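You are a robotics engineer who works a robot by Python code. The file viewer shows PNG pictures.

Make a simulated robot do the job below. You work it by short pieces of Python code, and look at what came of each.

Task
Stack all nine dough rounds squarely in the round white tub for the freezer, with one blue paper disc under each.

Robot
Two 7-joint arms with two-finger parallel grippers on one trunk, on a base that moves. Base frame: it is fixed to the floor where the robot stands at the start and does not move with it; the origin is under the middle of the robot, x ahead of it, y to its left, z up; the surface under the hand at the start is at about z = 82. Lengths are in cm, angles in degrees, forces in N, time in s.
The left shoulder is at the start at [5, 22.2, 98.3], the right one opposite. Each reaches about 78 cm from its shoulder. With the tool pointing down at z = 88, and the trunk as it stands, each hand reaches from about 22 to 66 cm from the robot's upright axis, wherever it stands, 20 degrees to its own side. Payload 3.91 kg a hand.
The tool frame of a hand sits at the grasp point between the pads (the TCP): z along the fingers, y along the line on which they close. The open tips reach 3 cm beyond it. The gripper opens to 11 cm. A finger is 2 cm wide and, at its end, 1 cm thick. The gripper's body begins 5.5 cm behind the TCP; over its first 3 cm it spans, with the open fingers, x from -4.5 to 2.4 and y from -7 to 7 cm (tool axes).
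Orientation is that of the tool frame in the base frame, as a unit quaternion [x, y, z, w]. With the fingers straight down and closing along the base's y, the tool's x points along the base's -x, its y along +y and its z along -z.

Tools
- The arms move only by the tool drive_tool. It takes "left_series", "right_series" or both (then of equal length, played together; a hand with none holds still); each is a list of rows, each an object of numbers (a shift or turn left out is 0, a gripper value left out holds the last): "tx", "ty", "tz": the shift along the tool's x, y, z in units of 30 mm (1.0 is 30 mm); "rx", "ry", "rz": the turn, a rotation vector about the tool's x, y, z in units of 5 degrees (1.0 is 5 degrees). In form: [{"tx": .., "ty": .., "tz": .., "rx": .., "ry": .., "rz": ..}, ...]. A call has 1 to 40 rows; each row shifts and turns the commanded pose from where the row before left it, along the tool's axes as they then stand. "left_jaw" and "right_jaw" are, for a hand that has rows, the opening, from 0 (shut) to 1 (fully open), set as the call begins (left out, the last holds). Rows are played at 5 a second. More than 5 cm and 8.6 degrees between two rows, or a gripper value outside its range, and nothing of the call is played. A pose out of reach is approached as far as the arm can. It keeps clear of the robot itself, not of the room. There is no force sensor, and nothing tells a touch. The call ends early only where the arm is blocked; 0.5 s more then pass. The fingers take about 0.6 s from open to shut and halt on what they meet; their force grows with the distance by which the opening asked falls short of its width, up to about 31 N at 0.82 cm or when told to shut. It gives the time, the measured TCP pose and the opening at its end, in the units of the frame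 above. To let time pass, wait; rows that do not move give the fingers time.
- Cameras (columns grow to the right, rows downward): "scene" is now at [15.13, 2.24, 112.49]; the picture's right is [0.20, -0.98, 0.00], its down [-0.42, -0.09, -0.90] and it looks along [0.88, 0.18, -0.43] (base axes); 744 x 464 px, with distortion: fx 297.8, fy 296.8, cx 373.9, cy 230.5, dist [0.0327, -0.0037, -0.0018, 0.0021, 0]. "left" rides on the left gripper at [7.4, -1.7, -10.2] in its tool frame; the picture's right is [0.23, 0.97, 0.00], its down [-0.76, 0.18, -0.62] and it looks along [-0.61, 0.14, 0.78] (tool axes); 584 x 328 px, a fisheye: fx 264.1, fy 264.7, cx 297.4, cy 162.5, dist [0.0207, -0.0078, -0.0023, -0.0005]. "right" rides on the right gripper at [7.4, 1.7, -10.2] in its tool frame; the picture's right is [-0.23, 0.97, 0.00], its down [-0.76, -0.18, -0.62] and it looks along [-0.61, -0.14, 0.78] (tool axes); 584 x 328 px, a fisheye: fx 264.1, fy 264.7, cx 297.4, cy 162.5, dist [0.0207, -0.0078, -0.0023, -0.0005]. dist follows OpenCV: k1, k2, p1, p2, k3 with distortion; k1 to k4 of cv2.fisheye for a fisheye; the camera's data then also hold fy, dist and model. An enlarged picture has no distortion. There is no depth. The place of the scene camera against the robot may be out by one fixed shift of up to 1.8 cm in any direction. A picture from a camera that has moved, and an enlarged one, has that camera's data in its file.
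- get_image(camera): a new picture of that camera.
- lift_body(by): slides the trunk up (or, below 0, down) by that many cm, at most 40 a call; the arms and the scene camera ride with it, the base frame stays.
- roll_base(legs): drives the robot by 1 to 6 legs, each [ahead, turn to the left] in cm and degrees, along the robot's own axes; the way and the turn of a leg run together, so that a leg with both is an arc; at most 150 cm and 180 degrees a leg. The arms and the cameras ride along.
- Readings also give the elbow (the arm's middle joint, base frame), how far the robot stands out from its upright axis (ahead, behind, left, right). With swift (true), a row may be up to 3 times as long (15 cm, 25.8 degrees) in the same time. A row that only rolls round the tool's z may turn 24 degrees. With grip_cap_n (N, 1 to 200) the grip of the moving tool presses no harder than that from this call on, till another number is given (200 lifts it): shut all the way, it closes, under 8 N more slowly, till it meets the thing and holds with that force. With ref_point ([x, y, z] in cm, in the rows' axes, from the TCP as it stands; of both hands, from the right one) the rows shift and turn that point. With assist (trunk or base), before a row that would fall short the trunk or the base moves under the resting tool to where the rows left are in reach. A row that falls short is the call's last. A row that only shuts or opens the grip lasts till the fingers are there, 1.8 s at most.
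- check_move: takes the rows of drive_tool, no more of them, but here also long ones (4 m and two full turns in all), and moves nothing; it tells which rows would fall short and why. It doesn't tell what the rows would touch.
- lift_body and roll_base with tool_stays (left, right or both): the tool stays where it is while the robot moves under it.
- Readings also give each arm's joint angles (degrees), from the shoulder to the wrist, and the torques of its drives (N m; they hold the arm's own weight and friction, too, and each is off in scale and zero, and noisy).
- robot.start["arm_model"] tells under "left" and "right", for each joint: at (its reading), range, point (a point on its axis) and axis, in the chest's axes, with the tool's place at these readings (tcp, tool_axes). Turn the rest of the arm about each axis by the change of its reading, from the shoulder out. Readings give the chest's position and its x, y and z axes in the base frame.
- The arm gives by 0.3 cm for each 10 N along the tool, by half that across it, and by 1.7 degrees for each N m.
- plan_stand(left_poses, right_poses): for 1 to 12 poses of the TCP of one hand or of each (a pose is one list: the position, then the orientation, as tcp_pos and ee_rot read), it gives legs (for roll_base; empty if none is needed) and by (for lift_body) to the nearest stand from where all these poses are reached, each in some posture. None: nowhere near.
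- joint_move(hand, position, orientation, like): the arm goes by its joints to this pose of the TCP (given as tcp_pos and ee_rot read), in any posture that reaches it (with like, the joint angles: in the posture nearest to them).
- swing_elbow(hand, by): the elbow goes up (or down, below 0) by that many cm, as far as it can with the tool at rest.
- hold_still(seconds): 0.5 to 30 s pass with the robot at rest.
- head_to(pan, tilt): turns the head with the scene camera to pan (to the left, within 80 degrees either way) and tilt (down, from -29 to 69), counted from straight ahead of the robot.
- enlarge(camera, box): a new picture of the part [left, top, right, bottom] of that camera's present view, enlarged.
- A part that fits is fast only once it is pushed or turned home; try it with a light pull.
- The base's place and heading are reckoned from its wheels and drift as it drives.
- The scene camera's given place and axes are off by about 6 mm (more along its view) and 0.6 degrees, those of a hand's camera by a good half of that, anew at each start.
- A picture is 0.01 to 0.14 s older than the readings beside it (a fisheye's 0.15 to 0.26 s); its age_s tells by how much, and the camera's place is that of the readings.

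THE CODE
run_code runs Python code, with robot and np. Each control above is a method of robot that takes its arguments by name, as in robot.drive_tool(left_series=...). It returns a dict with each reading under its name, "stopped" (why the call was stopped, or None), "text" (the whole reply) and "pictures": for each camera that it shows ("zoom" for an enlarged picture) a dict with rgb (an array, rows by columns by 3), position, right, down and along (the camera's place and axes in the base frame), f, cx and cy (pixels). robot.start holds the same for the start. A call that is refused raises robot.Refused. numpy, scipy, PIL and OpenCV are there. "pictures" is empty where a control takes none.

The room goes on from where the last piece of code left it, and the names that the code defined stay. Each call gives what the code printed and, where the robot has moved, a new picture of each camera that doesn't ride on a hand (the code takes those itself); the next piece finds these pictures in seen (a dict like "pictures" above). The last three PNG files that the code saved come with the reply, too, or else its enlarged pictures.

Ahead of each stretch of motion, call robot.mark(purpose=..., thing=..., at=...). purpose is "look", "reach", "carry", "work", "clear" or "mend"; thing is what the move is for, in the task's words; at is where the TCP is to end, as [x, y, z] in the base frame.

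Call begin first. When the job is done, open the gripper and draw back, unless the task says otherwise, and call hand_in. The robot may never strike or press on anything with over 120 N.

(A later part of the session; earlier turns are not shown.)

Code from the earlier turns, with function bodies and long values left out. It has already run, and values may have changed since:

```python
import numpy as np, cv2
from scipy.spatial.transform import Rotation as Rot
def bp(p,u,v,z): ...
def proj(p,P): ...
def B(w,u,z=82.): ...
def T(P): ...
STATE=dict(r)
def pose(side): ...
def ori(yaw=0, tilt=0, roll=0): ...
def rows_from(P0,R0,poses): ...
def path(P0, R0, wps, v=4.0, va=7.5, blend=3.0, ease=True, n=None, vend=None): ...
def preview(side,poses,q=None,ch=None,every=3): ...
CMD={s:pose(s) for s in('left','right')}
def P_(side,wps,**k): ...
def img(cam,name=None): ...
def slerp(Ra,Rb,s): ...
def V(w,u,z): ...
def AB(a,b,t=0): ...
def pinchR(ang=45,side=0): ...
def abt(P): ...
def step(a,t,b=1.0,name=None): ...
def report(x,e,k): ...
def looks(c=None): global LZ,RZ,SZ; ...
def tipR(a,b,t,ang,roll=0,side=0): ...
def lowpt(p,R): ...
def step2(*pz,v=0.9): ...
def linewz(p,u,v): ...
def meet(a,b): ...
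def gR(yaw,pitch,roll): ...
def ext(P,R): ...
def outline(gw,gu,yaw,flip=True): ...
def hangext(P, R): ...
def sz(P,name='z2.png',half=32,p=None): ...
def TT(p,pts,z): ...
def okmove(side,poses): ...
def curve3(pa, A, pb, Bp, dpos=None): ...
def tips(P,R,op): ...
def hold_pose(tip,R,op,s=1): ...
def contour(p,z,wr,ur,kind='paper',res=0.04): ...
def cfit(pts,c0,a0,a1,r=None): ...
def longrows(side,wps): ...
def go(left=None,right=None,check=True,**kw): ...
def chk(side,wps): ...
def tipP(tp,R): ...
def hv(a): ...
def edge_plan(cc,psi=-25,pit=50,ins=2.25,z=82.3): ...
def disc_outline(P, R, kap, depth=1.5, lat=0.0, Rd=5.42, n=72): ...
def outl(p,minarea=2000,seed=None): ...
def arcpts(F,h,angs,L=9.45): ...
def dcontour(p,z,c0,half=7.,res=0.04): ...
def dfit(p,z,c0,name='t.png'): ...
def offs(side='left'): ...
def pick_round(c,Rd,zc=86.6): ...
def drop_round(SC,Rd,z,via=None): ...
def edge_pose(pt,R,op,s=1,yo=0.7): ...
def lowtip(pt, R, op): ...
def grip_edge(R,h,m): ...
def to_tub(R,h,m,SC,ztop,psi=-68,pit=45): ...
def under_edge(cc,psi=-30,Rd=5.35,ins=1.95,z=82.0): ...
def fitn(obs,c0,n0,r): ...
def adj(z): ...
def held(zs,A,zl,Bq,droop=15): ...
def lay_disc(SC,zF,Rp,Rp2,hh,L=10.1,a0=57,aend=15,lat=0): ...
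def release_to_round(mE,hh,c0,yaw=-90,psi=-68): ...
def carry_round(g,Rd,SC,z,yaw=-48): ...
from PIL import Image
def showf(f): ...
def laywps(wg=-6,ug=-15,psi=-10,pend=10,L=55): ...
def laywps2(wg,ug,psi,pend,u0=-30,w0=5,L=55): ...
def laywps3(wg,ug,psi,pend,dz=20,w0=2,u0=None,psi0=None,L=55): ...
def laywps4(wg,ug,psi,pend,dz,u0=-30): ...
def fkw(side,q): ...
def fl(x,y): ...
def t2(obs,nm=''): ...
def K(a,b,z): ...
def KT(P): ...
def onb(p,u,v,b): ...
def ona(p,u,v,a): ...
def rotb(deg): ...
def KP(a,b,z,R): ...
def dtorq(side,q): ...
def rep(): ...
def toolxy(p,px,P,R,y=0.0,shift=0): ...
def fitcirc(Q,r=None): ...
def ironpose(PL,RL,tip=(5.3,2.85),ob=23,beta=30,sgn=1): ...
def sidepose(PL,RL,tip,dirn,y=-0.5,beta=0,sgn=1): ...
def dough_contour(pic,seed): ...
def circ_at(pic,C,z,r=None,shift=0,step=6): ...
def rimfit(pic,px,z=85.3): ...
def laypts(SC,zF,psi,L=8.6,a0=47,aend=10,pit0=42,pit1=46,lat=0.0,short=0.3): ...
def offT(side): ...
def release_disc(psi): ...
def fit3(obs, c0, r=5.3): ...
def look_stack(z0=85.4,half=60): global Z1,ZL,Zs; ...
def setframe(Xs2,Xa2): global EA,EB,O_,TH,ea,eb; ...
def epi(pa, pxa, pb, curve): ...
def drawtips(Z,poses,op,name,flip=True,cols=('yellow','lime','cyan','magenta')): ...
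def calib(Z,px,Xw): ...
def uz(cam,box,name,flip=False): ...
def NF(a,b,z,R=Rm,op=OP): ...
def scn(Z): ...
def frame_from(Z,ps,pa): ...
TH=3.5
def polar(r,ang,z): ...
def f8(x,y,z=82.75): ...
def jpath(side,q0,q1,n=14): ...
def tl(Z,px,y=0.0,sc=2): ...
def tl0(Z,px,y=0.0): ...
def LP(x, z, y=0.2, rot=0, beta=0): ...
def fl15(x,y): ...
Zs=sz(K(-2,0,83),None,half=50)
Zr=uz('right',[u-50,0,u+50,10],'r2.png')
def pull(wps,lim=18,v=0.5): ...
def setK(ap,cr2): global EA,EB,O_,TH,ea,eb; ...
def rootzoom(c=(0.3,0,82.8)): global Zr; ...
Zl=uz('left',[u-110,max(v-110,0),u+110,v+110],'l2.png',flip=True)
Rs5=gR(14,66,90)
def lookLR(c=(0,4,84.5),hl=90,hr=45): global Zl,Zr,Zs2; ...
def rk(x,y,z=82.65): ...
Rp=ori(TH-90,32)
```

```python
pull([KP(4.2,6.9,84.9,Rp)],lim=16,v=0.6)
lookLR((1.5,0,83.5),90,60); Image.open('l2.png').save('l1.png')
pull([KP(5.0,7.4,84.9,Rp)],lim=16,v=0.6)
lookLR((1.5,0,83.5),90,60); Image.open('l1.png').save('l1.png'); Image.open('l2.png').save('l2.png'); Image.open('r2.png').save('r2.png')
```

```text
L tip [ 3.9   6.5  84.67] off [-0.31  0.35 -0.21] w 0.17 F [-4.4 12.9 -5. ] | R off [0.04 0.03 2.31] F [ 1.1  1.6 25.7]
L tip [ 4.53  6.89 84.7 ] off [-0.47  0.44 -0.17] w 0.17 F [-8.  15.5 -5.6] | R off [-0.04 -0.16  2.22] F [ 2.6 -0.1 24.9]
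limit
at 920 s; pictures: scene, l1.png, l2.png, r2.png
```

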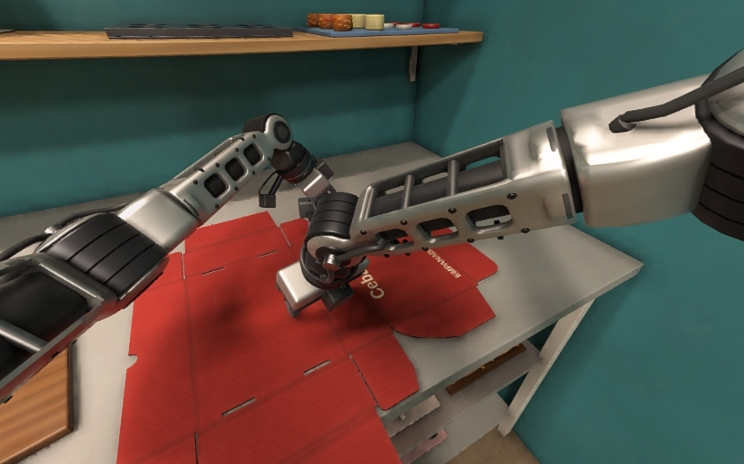

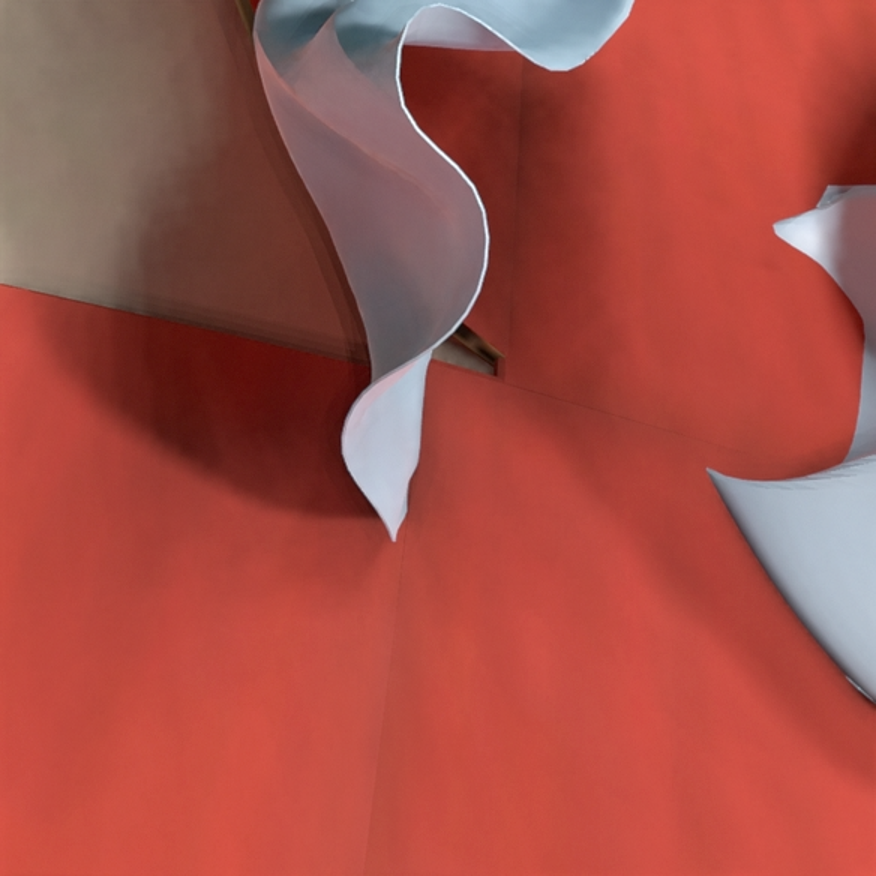

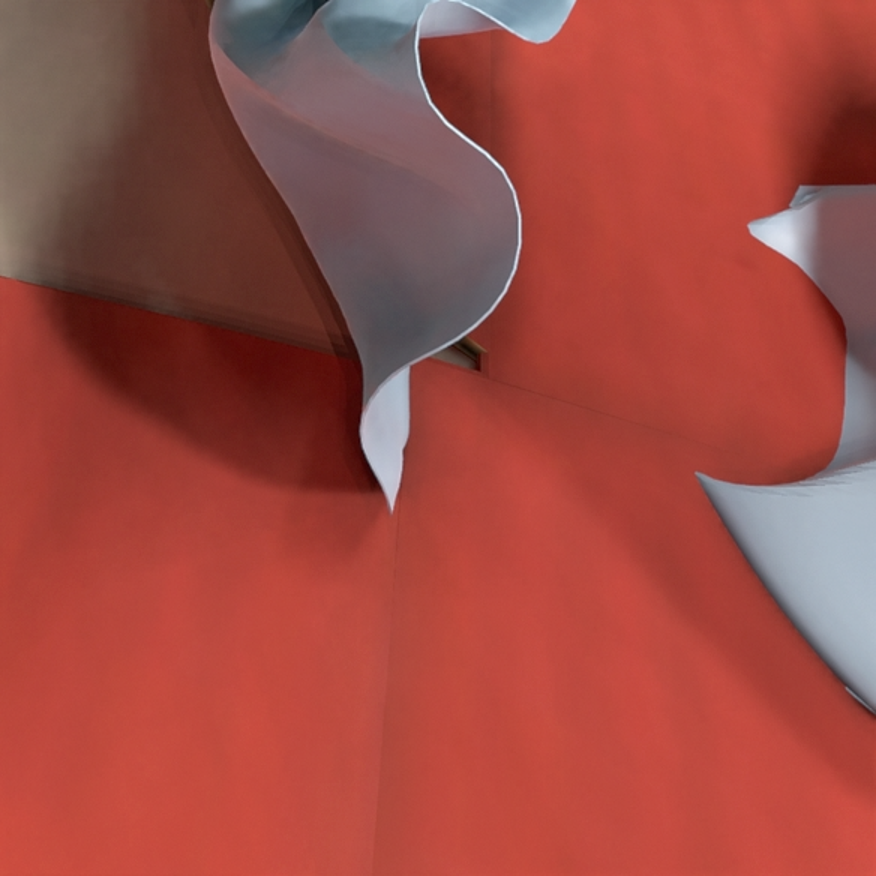

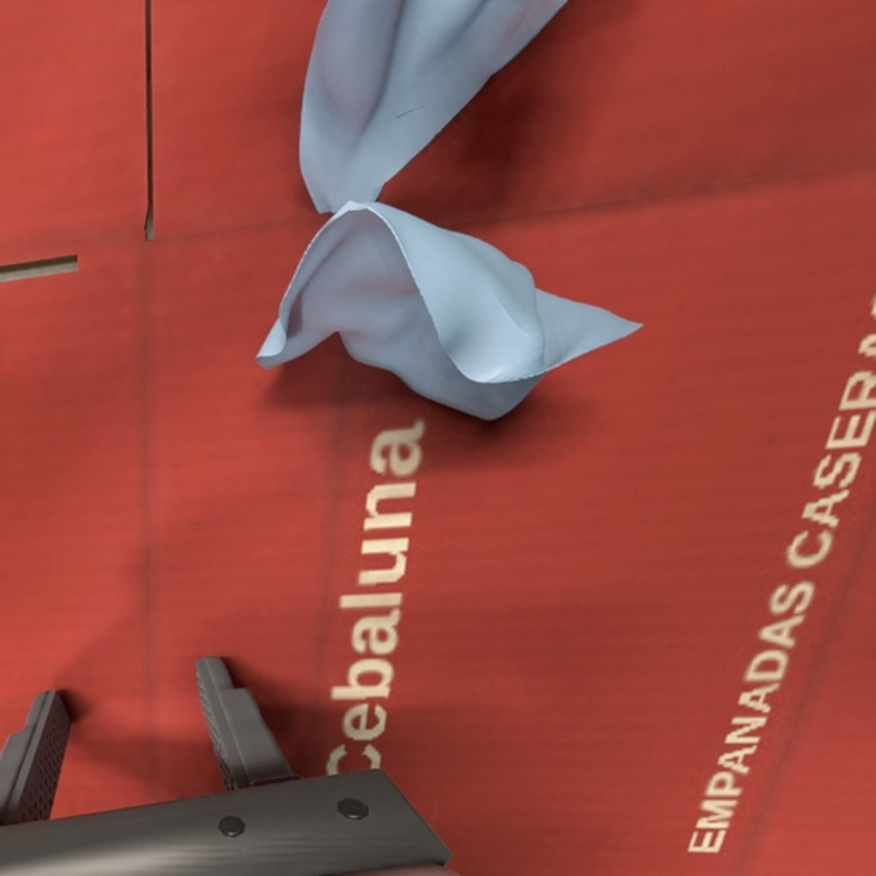

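```python
pull([KP(3.0,6.6,84.5,Rp),KP(1.7,7.6,84.1,Rp),KP(1.6,8.5,84.0,Rp)],lim=19,v=0.7)
lookLR((1.0,0,83.5),80,60)
```

```text
L tip [ 2.79  6.55 84.5 ] off [-0.21  0.04 -0.  ] w 0.16 F [ 0.1  3.8 -1.8] | R off [-0.   -0.18  2.22] F [ 3.6  0.8 25.1]
L tip [ 1.52  7.34 84.1 ] off [-0.18  0.24  0.01] w 0.16 F [-0.6  7.8 -1.8] | R off [-0.   -0.18  2.22] F [ 3.4  0.3 24.8]
L tip [ 1.57  8.01 83.9 ] off [-0.05  0.47 -0.08] w 0.16 F [-0.6 12.7 -2.5] | R off [-0.   -0.18  2.22] F [ 2.6 -0.5 25.1]
at 928 s; pictures: scene, l2.png, r2.png, s2.png
```

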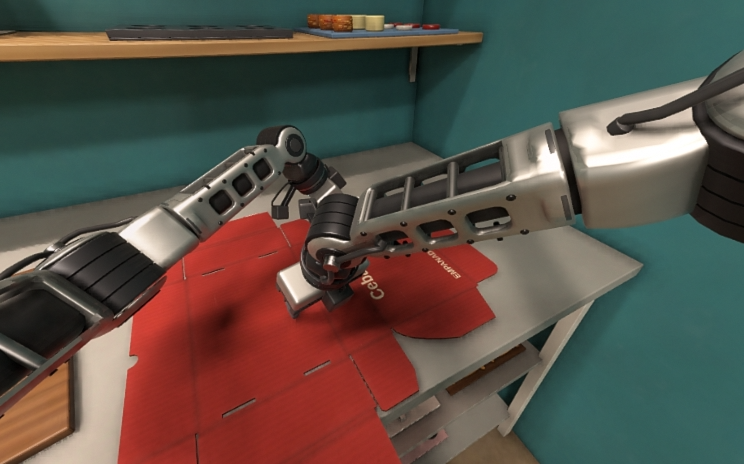

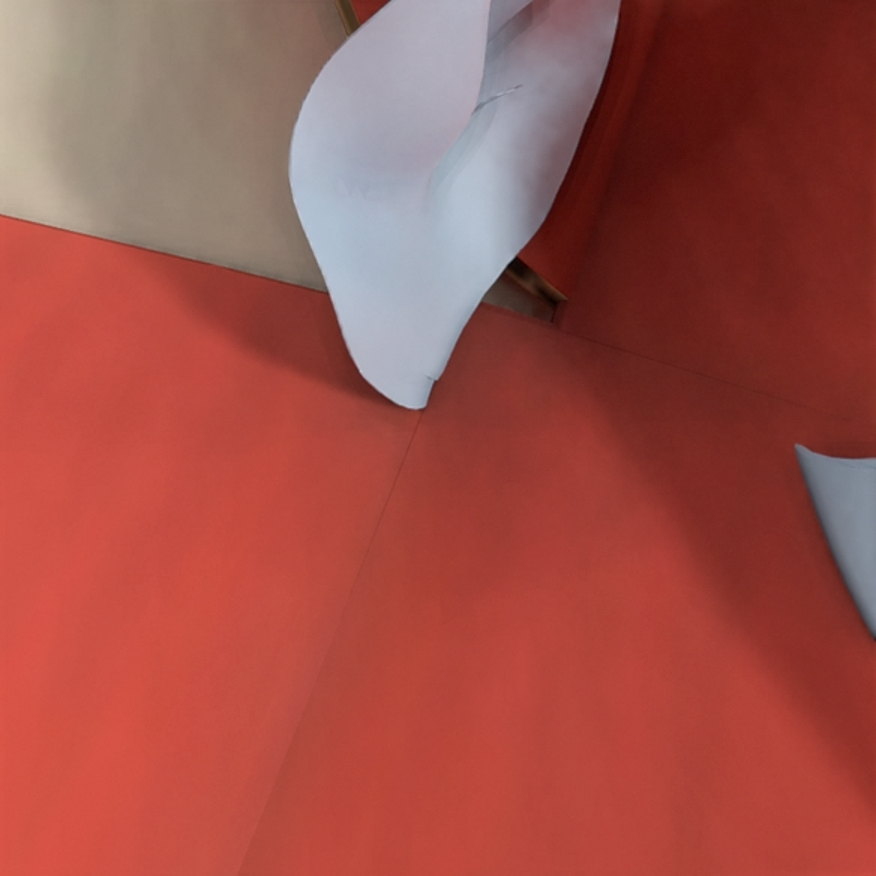

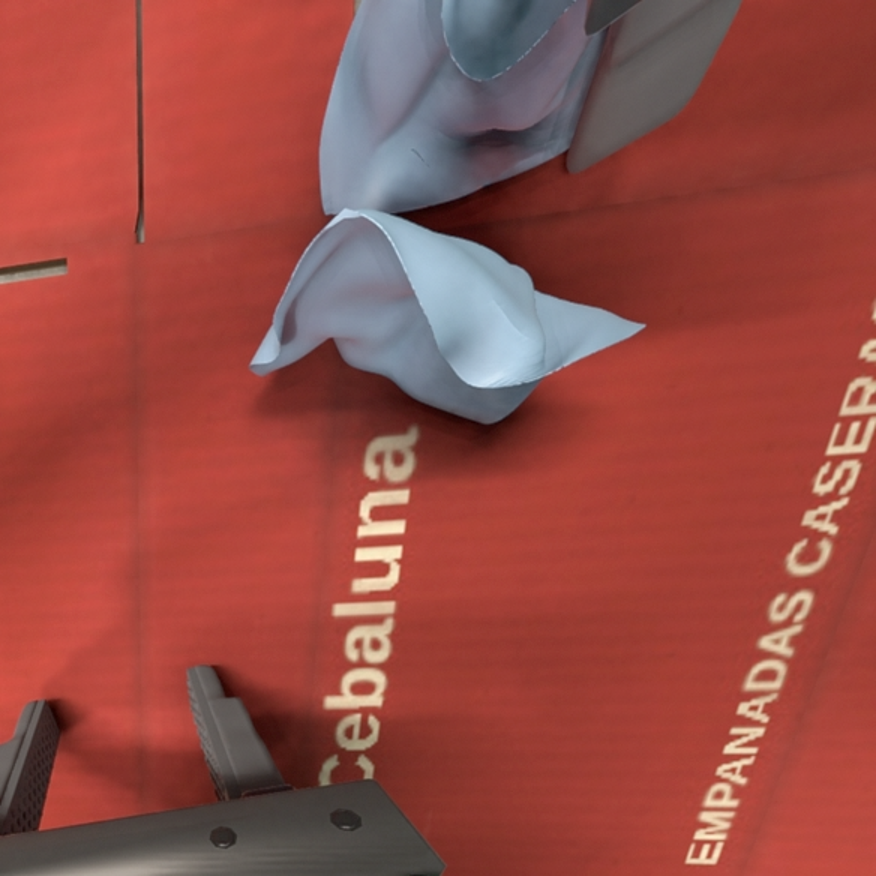

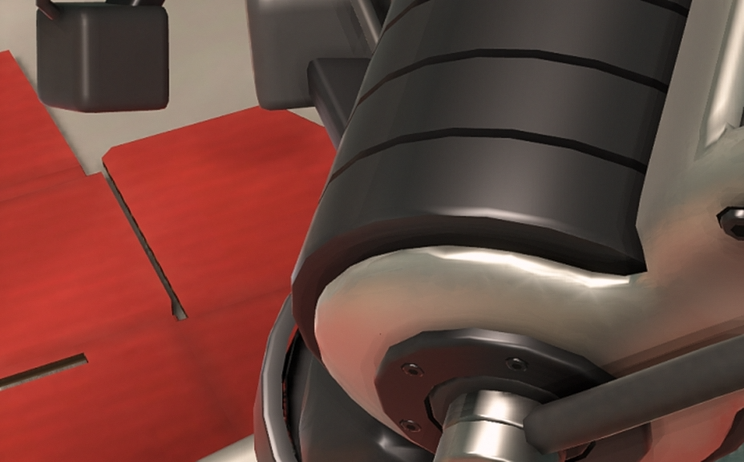

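```python
pull([KP(1.8,9.2,84.0,Rp)],lim=19,v=0.6)
lookLR((1.0,0,83.5),70,60); Image.open('l2.png').save('l1.png')
pull([KP(2.3,9.6,84.1,Rp)],lim=19,v=0.6)
lookLR((1.0,0,83.5),70,60); Image.open('l1.png').save('l1.png'); Image.open('l2.png').save('l2.png'); Image.open('r2.png').save('r2.png')
```

```text
L tip [ 1.63  9.11 83.98] off [-0.17  0.08 -0.01] w 0.16 F [ 0.6  6.8 -3.4] | R off [ 0.   -0.21  2.22] F [ 3.4  0.1 25.3]
L tip [ 2.1   9.51 84.14] off [-0.19  0.08  0.04] w 0.16 F [ 0.5  4.6 -2.7] | R off [ 0.   -0.21  2.22] F [ 3.7  0.2 24.9]
at 930 s; pictures: scene, l1.png, l2.png, r2.png
```

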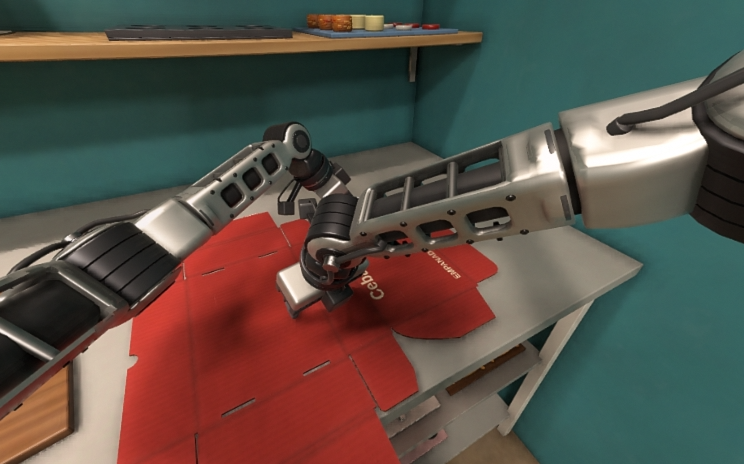

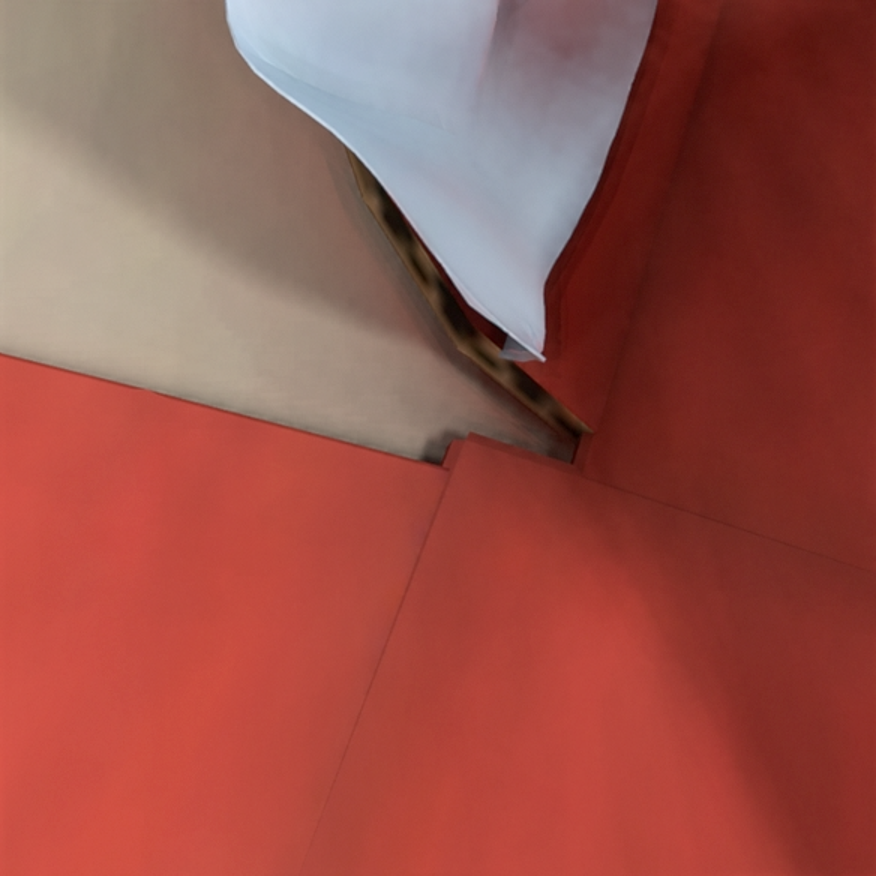

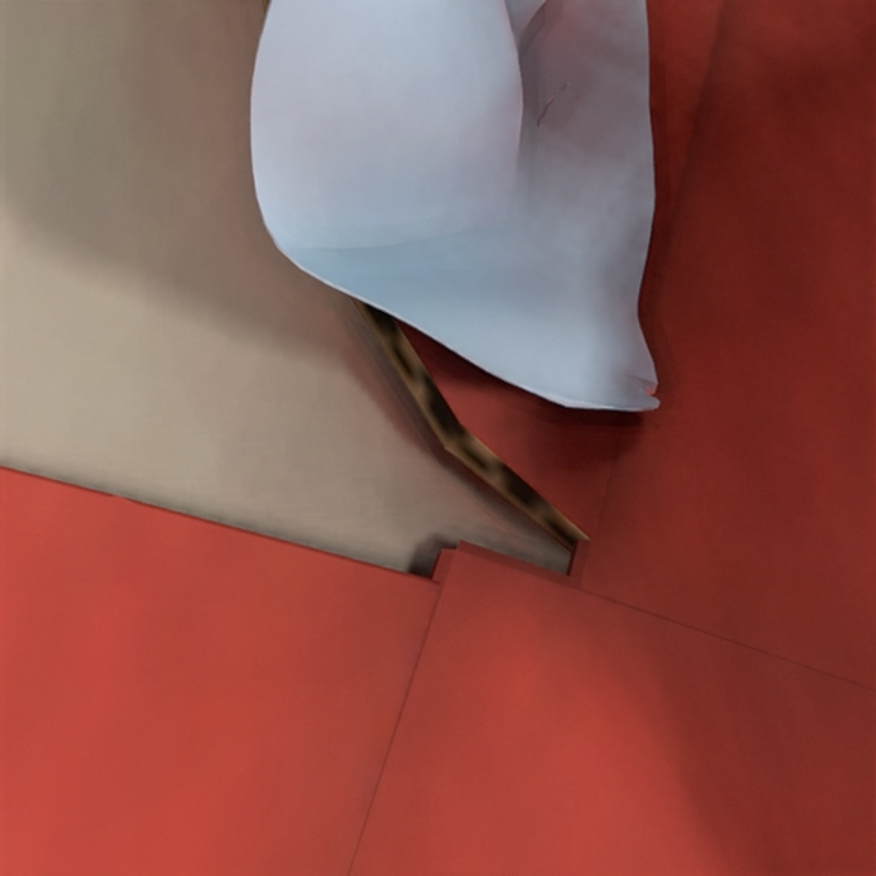

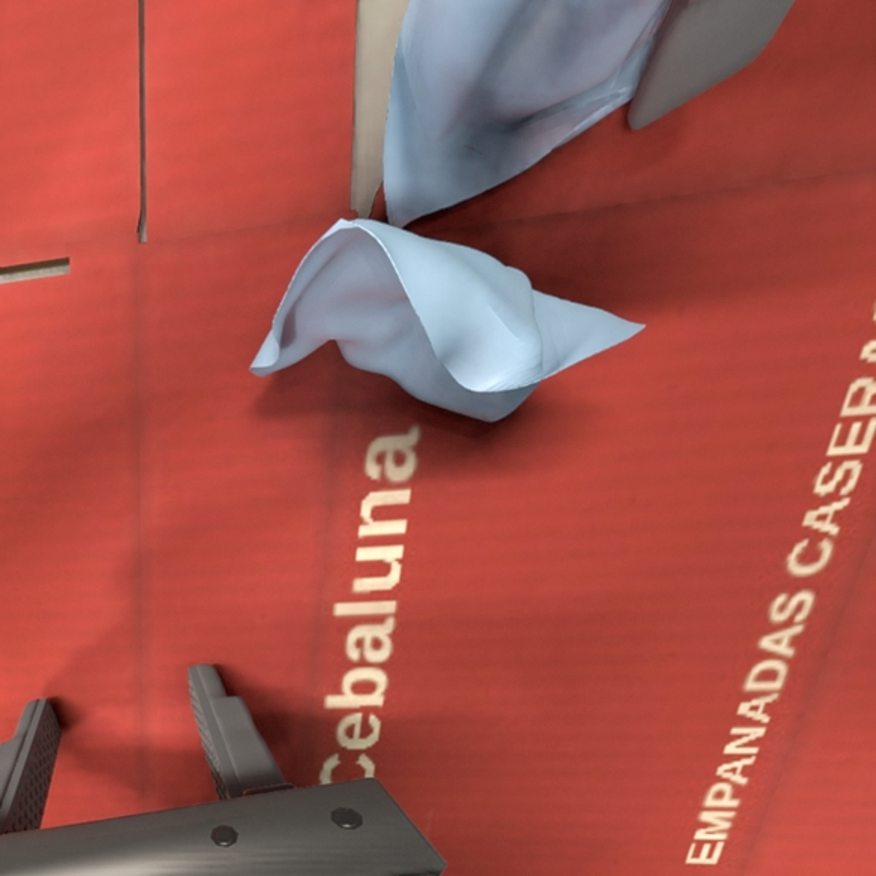

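```python
pull([KP(3.6,8.5,86.5,Rp),KP(4.5,7.5,88.5,Rp)],lim=12,v=0.9)
lookLR((2.0,2,85.5),110,70)
```

```text
L tip [ 3.49  8.58 85.76] off [-0.09 -0.09 -0.74] w 0.16 F [ 0.4  5.5 -3.2] | R off [ 0.   -0.2   2.22] F [ 2.6  0.  25.2]
L tip [ 4.48  7.62 87.85] off [-0.   -0.11 -0.65] w 0.16 F [ 0.9  4.  -2.7] | R off [ 0.   -0.2   2.22] F [ 2.3 -0.  26.6]
at 933 s; pictures: scene, l2.png, r2.png, s2.png
```

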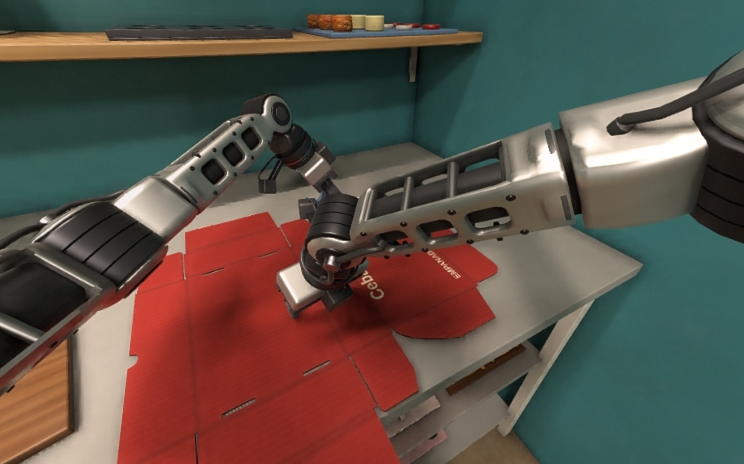

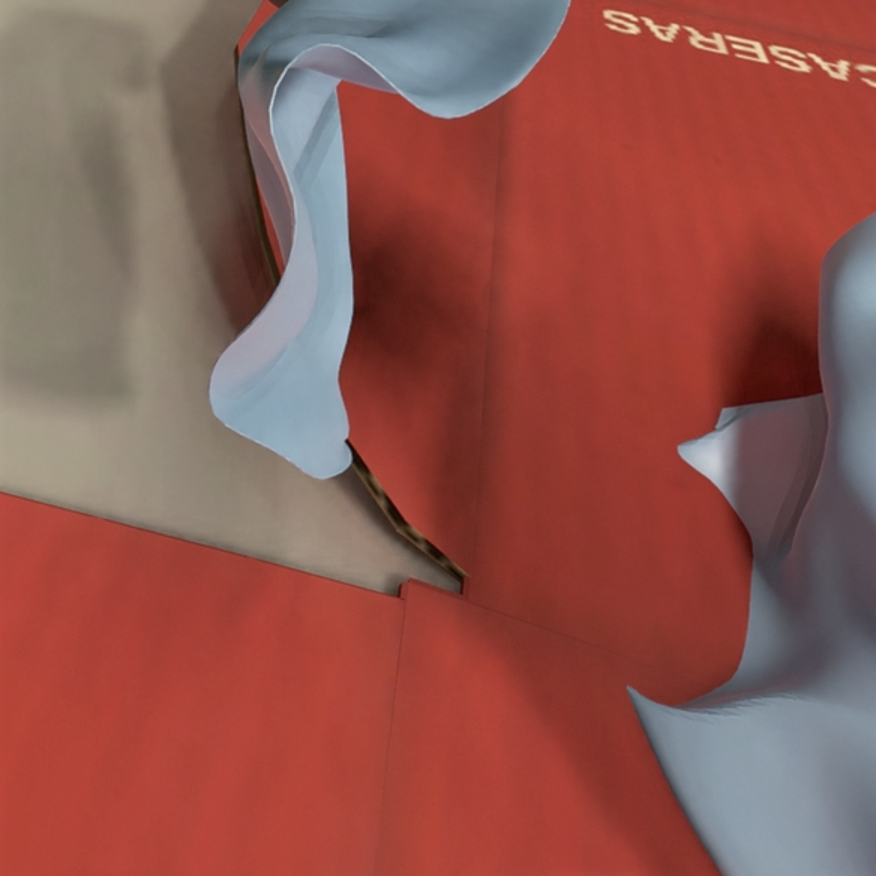

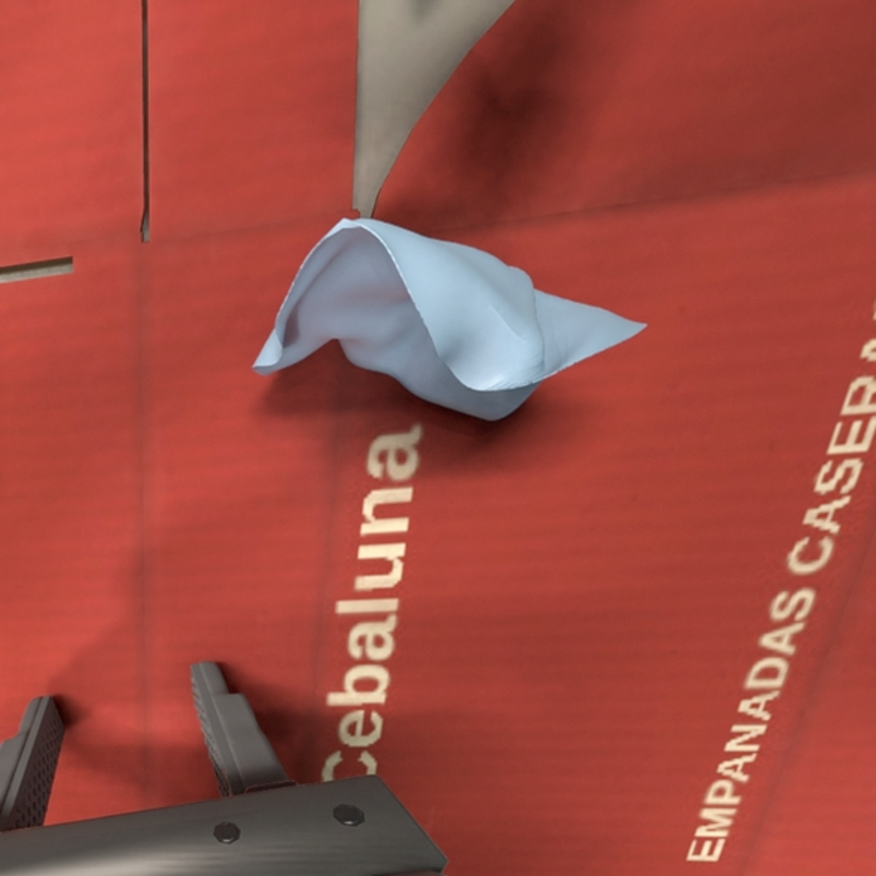

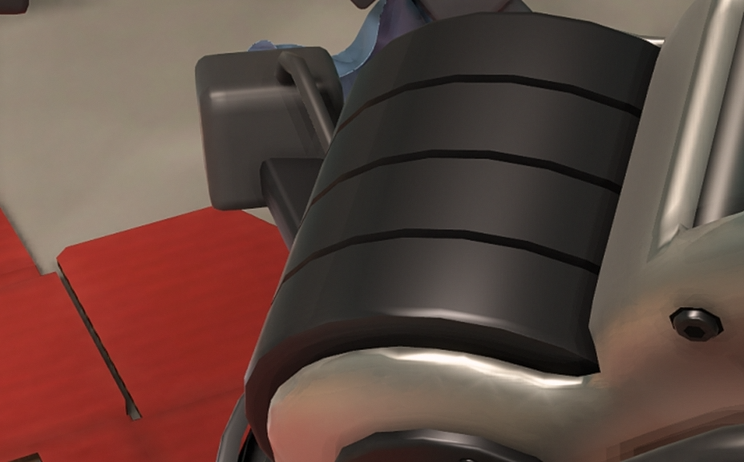

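```python
pL=img('left'); u,v=proj(pL,K(-2.5,0.5,83))[0]; print(u,v)
h=75+max(0,-v)
Z9a=uz('left',[u-h,max(v-h,0),u+h,max(v+min(h,v),10)],'l2.png',flip=True); Image.open('l2.png').resize((1168,1168),Image.BICUBIC).save('l2.png')
pR=img('right'); u,v=proj(pR,K(-3,1,83))[0]; print(u,v); h=62+max(0,-v)
Z9b=uz('right',[u-h,max(v-h,0),u+h,max(v+min(h,v),10)],'r2.png'); Image.open('r2.png').resize((876,876),Image.BICUBIC).save('r2.png')
```

```text
195.70446387161576 -57.115053243800304
413.66015908969564 -51.65326961841018
at 933 s; pictures: l2.png, r2.png
```

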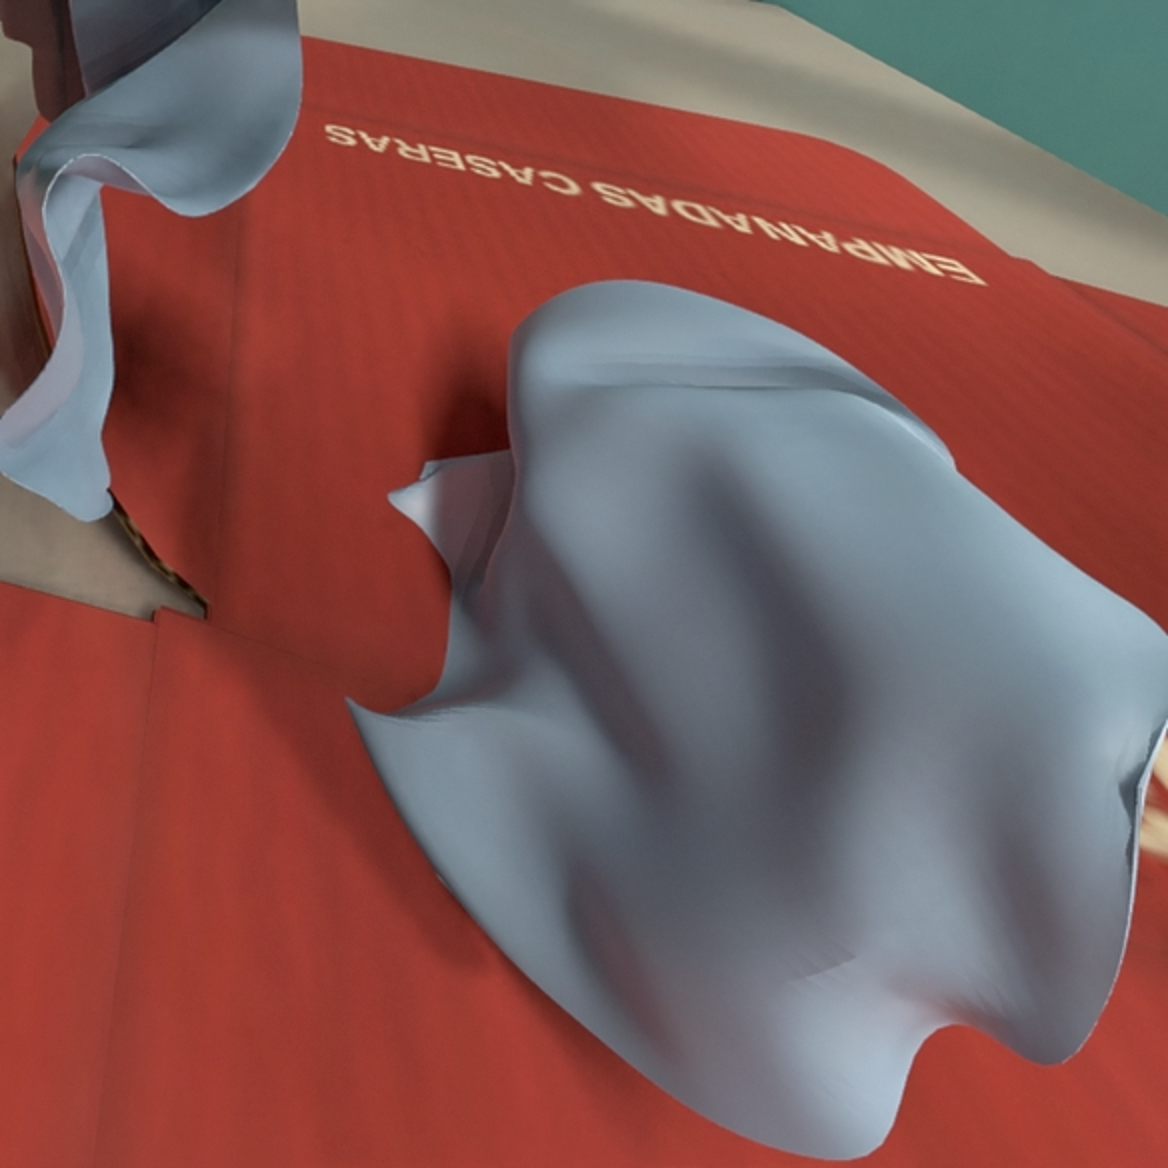

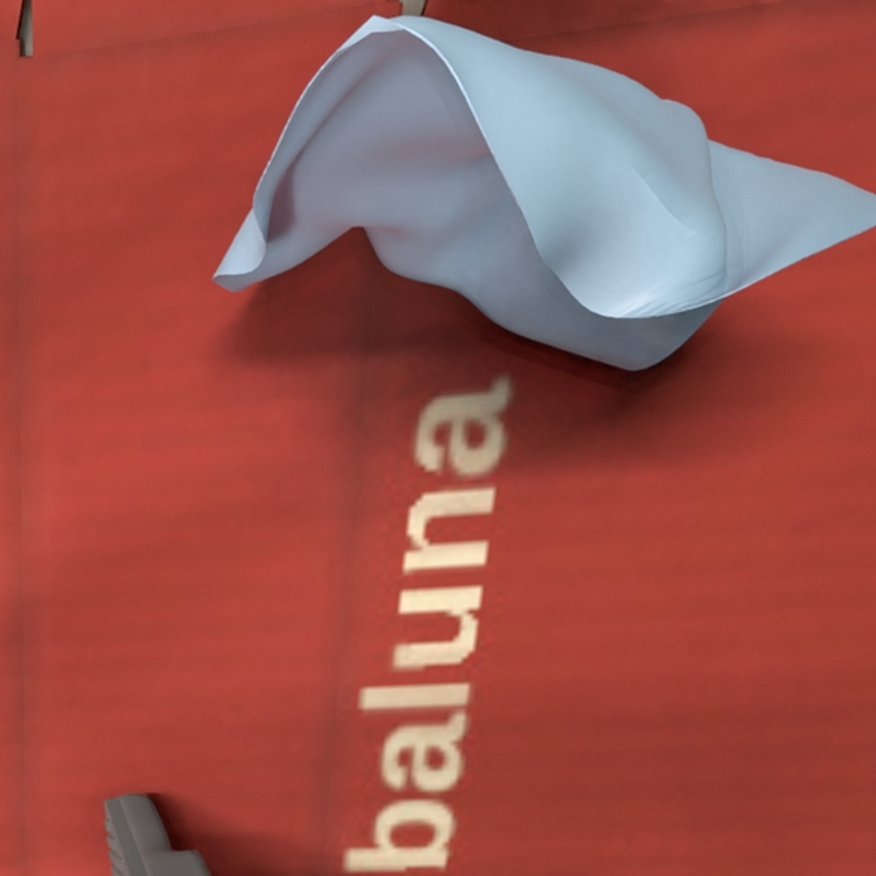

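```python
PL=B(19.0,-22.5,101.5); RL=ori(-120,45)
Pw,Rw,out0=ironpose(PL,RL,tip=(-8,9),ob=15,beta=0); print(T(Pw))
pr=P_('right',[KP(-14.2,-7.3,86,Rs5),(B(15,-26,93),slerp(Rs5,Rw,0.4)),(Pw,Rw)],v=3.5,blend=2.5); print(len(pr),chk('right',pr))
pl=[CMD['left']]*3+path(*CMD['left'],[(CMD['left'][0]+V(0,2,7),Rp),(B(31,-19,101.5),slerp(Rp,RL,0.5)),(PL,RL)],v=2.5,blend=2.5); print(len(pl),chk('left',pl))
for i in range(0,max(len(pl),len(pr)),2):
    a=pl[min(i,len(pl)-1)]; b=pr[min(i,len(pr)-1)]
    print(i,T(a[0]).round(0),T(b[0]).round(0),'Rcam',T(b[0]+b[1]@np.array([7.4,1.7,-10.2])).round(0))
```

```text
[ 11.69 -35.16 102.29]
12 every row is in reach
17 every row is in reach
0 [ 40. -26.  91.] [ 19. -15.  84.] Rcam [ 22. -16.  97.]
2 [ 40. -26.  91.] [ 18. -16.  89.] Rcam [ 21. -17. 102.]
4 [ 40. -25.  94.] [ 16. -22.  91.] Rcam [ 18. -24. 104.]
6 [ 39. -24.  98.] [ 15. -27.  94.] Rcam [ 15. -30. 107.]
8 [ 35. -21. 100.] [ 13. -31.  98.] Rcam [ 13. -35. 110.]
10 [ 31. -20. 101.] [ 12. -35. 102.] Rcam [ 11. -40. 113.]
12 [ 27. -20. 102.] [ 12. -35. 102.] Rcam [ 11. -40. 114.]
14 [ 22. -22. 102.] [ 12. -35. 102.] Rcam [ 11. -40. 114.]
16 [ 19. -22. 102.] [ 12. -35. 102.] Rcam [ 11. -40. 114.]
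at 933 s; pictures: scene
```

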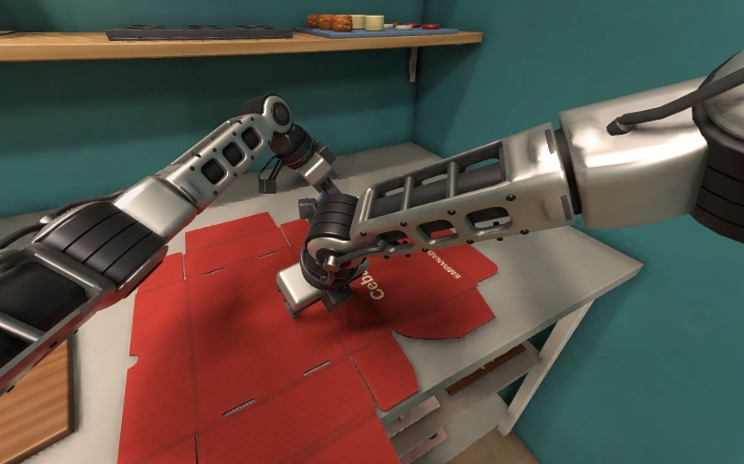

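```python
robot.mark(purpose='mend',thing='blue paper disc',at=PL.tolist())
go(left=pl,right=pr,rj=4.2,quiet=True); print(STATE['left_width'],STATE['right_joint angles'],offT('left'),offT('right'))
def look3(c=(2,0,5),half=42):
    global Zs,Zl,Zr
    X=PL+RL@np.array(c,float)
    Zs=sz(X,'s.png',half=half); Image.open('s.png').resize((1116,693),Image.BICUBIC).save('s.png')
    def box(u,v,h): return [max(u-h,0),v-h,u+h,v+h] if v>h else [max(u-h,0),0,u+h,max(2*v,10)]
    pL=img('left'); u,v=proj(pL,X)[0]; d=np.linalg.norm(X-np.array(pL['position'])); h=min(264*6.5/d,150)+max(0,-v)
    Zl=uz('left',box(u,v,h),'l.png',flip=True); Image.open('l.png').resize((876,876),Image.BICUBIC).save('l.png')
    pR=img('right'); u,v=proj(pR,X)[0]; d=np.linalg.norm(X-np.array(pR['position'])); h=min(264*6.5/d,150)+max(0,-v)
    Zr=uz('right',box(u,v,h),'r.png'); Image.open('r.png').resize((876,876),Image.BICUBIC).save('r.png')
look3((4,0,2))
```

```text
0.16 [86.7, 34.1, -77.1, 77.5, -42.4, 67.2, -65.0] [-0.02 -0.29 -0.63] [-0.75  0.07  0.04]
at 937 s; pictures: scene, s.png, l.png, r.png
```

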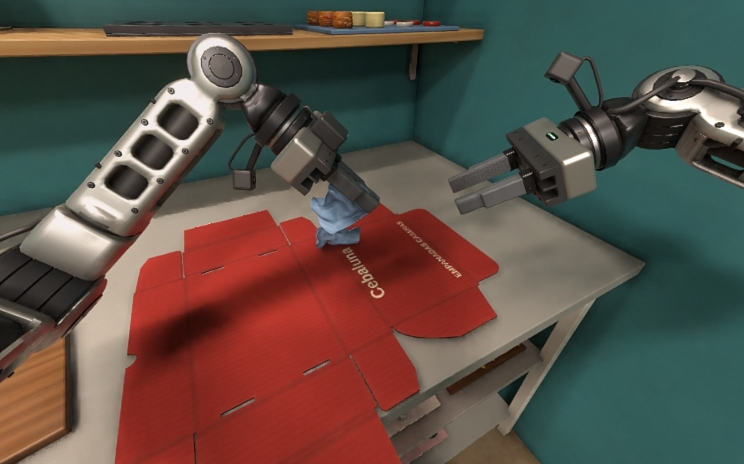

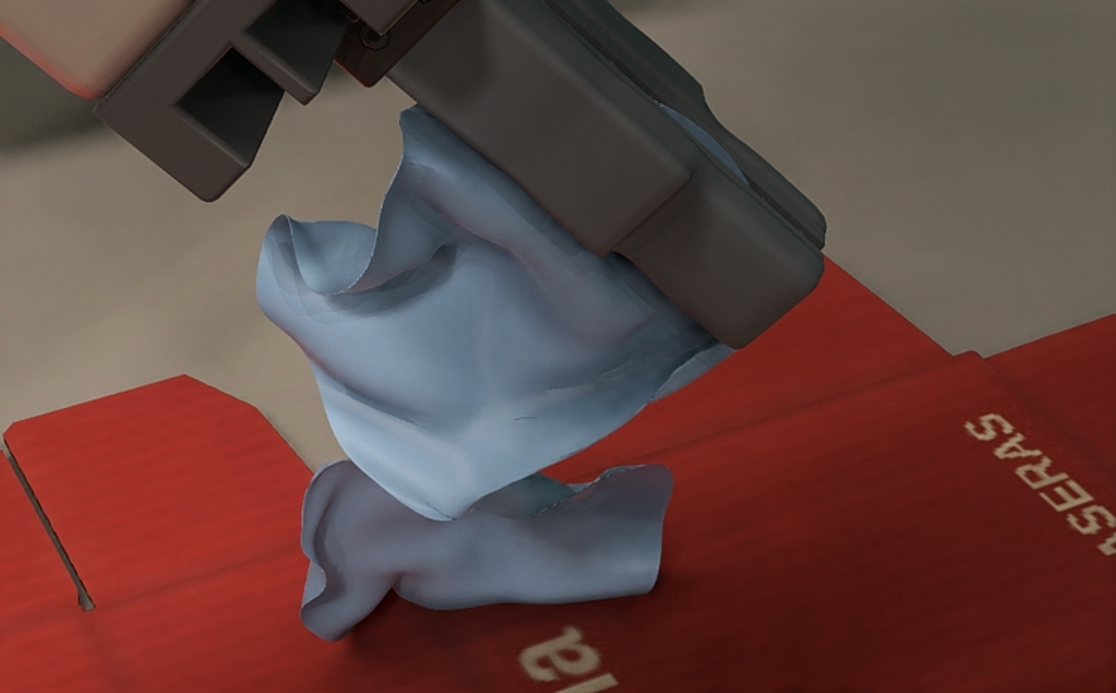

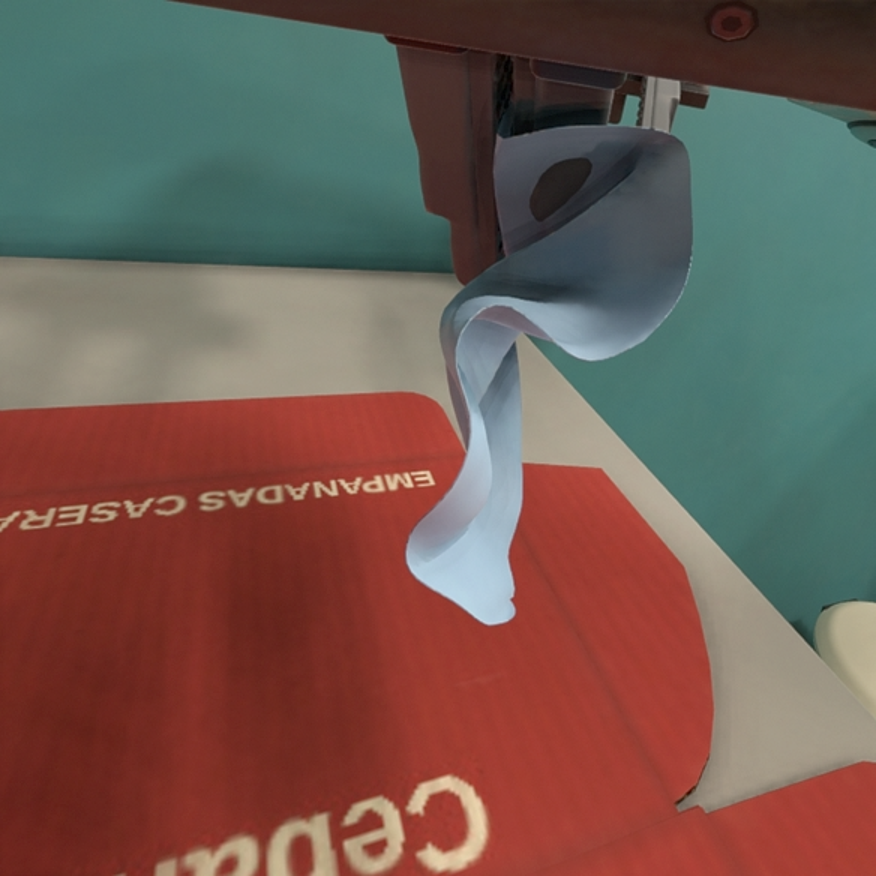

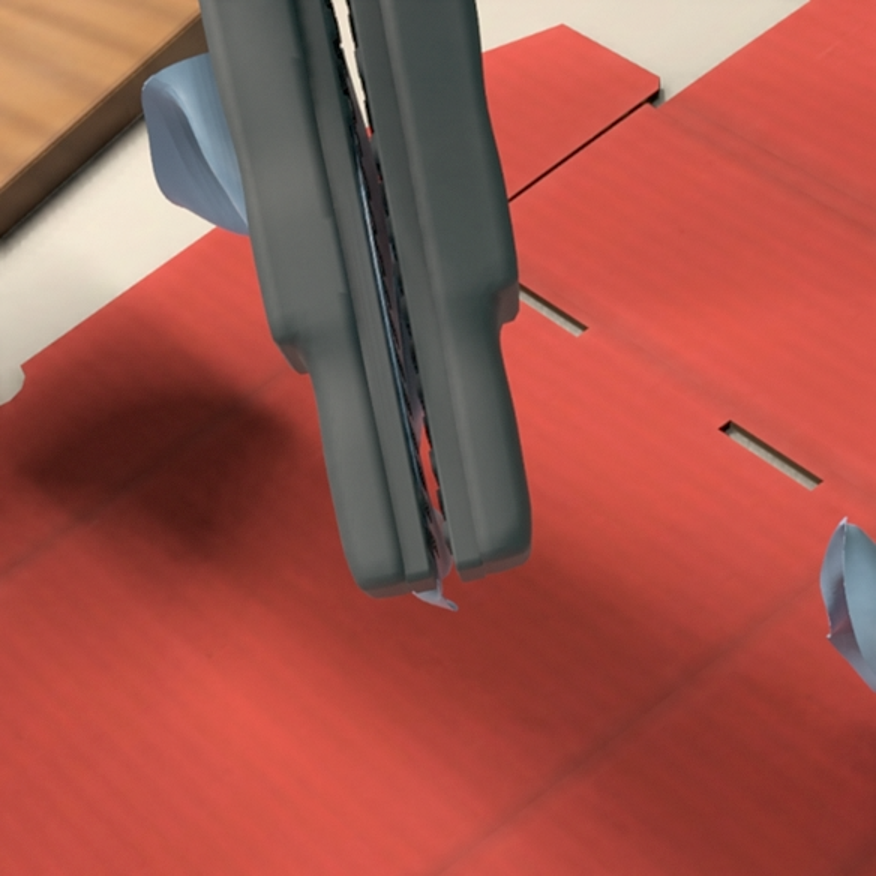

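```python
for s in CMD: CMD[s]=pose(s)
PL,RL=pose('left')
rimL=[(500,140),(560,128),(640,128),(680,140),(692,200),(690,270),(660,325),(595,360),(550,335),(520,305),(485,305),(460,345),(470,400),(488,450),(480,500),(435,545),(408,555),(430,590),(490,625),(515,605),(510,560),(522,490),(520,400),(520,340)]
rimLp=[fl15(*q) for q in rimL]
# calibrate scene on the fingertip corners
Zsc,sh=calib(Zs,[(735/1.5,349/1.5),(822/1.5,278/1.5)],[PL+RL@np.array([0.95,-1.05,2.95]),PL+RL@np.array([-0.95,-1.05,2.95])]); print(sh)
for q in [(418,103),(402,120),(400,170),(380,215),(372,262),(335,293),(297,265),(288,216),(262,250),(258,300),(300,345),(325,410),(350,458),(400,500),(447,520),(500,487),(570,450),(645,405),(735,350)]:
    X,e=epi(Zsc,(q[0]/1.5,q[1]/1.5),Zl,rimLp); uv=proj(Zl,X)[0]; print(q,(RL.T@(X-PL)).round(1),e,((583.5-uv)*1.5).round())
```

```text
[ 0.02 -0.13  0.12]
(418, 103) [ 1.8 -0.3 -3.4] 13.4 [497. 131.]
(402, 120) [ 2.  -0.5 -3.5] 0.0 [506. 139.]
(400, 170) [ 1.4 -2.8 -3.5] 0.4 [680. 140.]
(380, 215) [ 2.1 -3.1 -3.3] 0.5 [690. 191.]
(372, 262) [ 4.3 -0.5 -2.2] 0.5 [464. 339.]
(335, 293) [ 4.3 -2.  -2.6] 0.3 [579. 351.]
(297, 265) [ 4.5 -1.7 -3.3] 0.1 [557. 339.]
(288, 216) [ 3.2 -2.9 -4.2] 0.9 [692. 218.]
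(262, 250) [ 4.  -2.9 -4.1] 0.0 [683. 284.]
(258, 300) [ 5.8 -1.2 -3.2] 0.4 [487. 448.]
(300, 345) [ 6.  -1.2 -2.2] 0.7 [481. 492.]
(325, 410) [ 6.4 -1.6 -1.2] 0.3 [511. 556.]
(350, 458) [ 6.8 -1.8 -0.3] 0.4 [515. 601.]
(400, 500) [ 7.  -1.5  0.9] 0.1 [493. 623.]
(447, 520) [ 6.6 -1.7  1.6] 0.3 [514. 598.]
(500, 487) [ 6.5 -0.   2.5] 0.1 [416. 567.]
(570, 450) [ 4.6 -0.8  2.5] 0.4 [487. 458.]
(645, 405) [ 2.3 -2.1  2.2] 0.1 [577. 350.]
(735, 350) [-0.5 -4.1  1.7] 0.2 [691. 239.]
at 937 s; pictures: none, as the robot has not moved
```

```python
print(STATE["left joints allow a turn about the tool's z of"],STATE['left_joint angles'])
def rz_(R,a): return R@Rot.from_euler('z',a,degrees=True).as_matrix()
PL0=PL.copy(); RL=ori(-120,45); PL=B(19.5,-20.5,97.5)
pl=[(PL0+(PL-PL0)*s,rz_(RL,-180*s)) for s in (1-np.cos(np.linspace(0,np.pi,13)[1:]))/2]
rows=rows_from(*CMD['left'],pl); print([round(r['rz']*5) for r in rows])
pl=P_('left',[(PL0+(PL-PL0)*s,rz_(RL,-180*s)) for s in (0.25,0.5,0.75,1)],va=8.2,blend=0); print(len(pl),chk('left',pl)); preview('left',pl,every=6)
```

```text
[140.0, -200.0] [60.7, 35.8, -33.0, 97.6, 92.4, -90.3, -29.0]
[-3, -9, -14, -19, -22, -23, -23, -22, -19, -14, -9, -3]
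24 every row is in reach
0 [ 19.  -22.8 100.8] [ 61.  36. -33.  98.  92. -90. -26.] 0.0 elbow [21. 11. 97.]
6 [ 19.1 -22.2  99.9] [ 59.  37. -33.  99.  93. -89.  20.] 0.0 elbow [21. 12. 97.]
12 [ 19.3 -21.5  99. ] [ 58.  39. -34. 100.  93. -88.  68.] 0.0 elbow [21. 13. 96.]
18 [ 19.4 -20.9  98.1] [ 56.  41. -34. 101.  94. -86. 115.] 0.0 elbow [21. 14. 96.]
23 [ 19.5 -20.5  97.5] [ 55.  42. -34. 102.  94. -85. 148.] 0.0 elbow [20. 15. 96.]
at 937 s; pictures: scene
```

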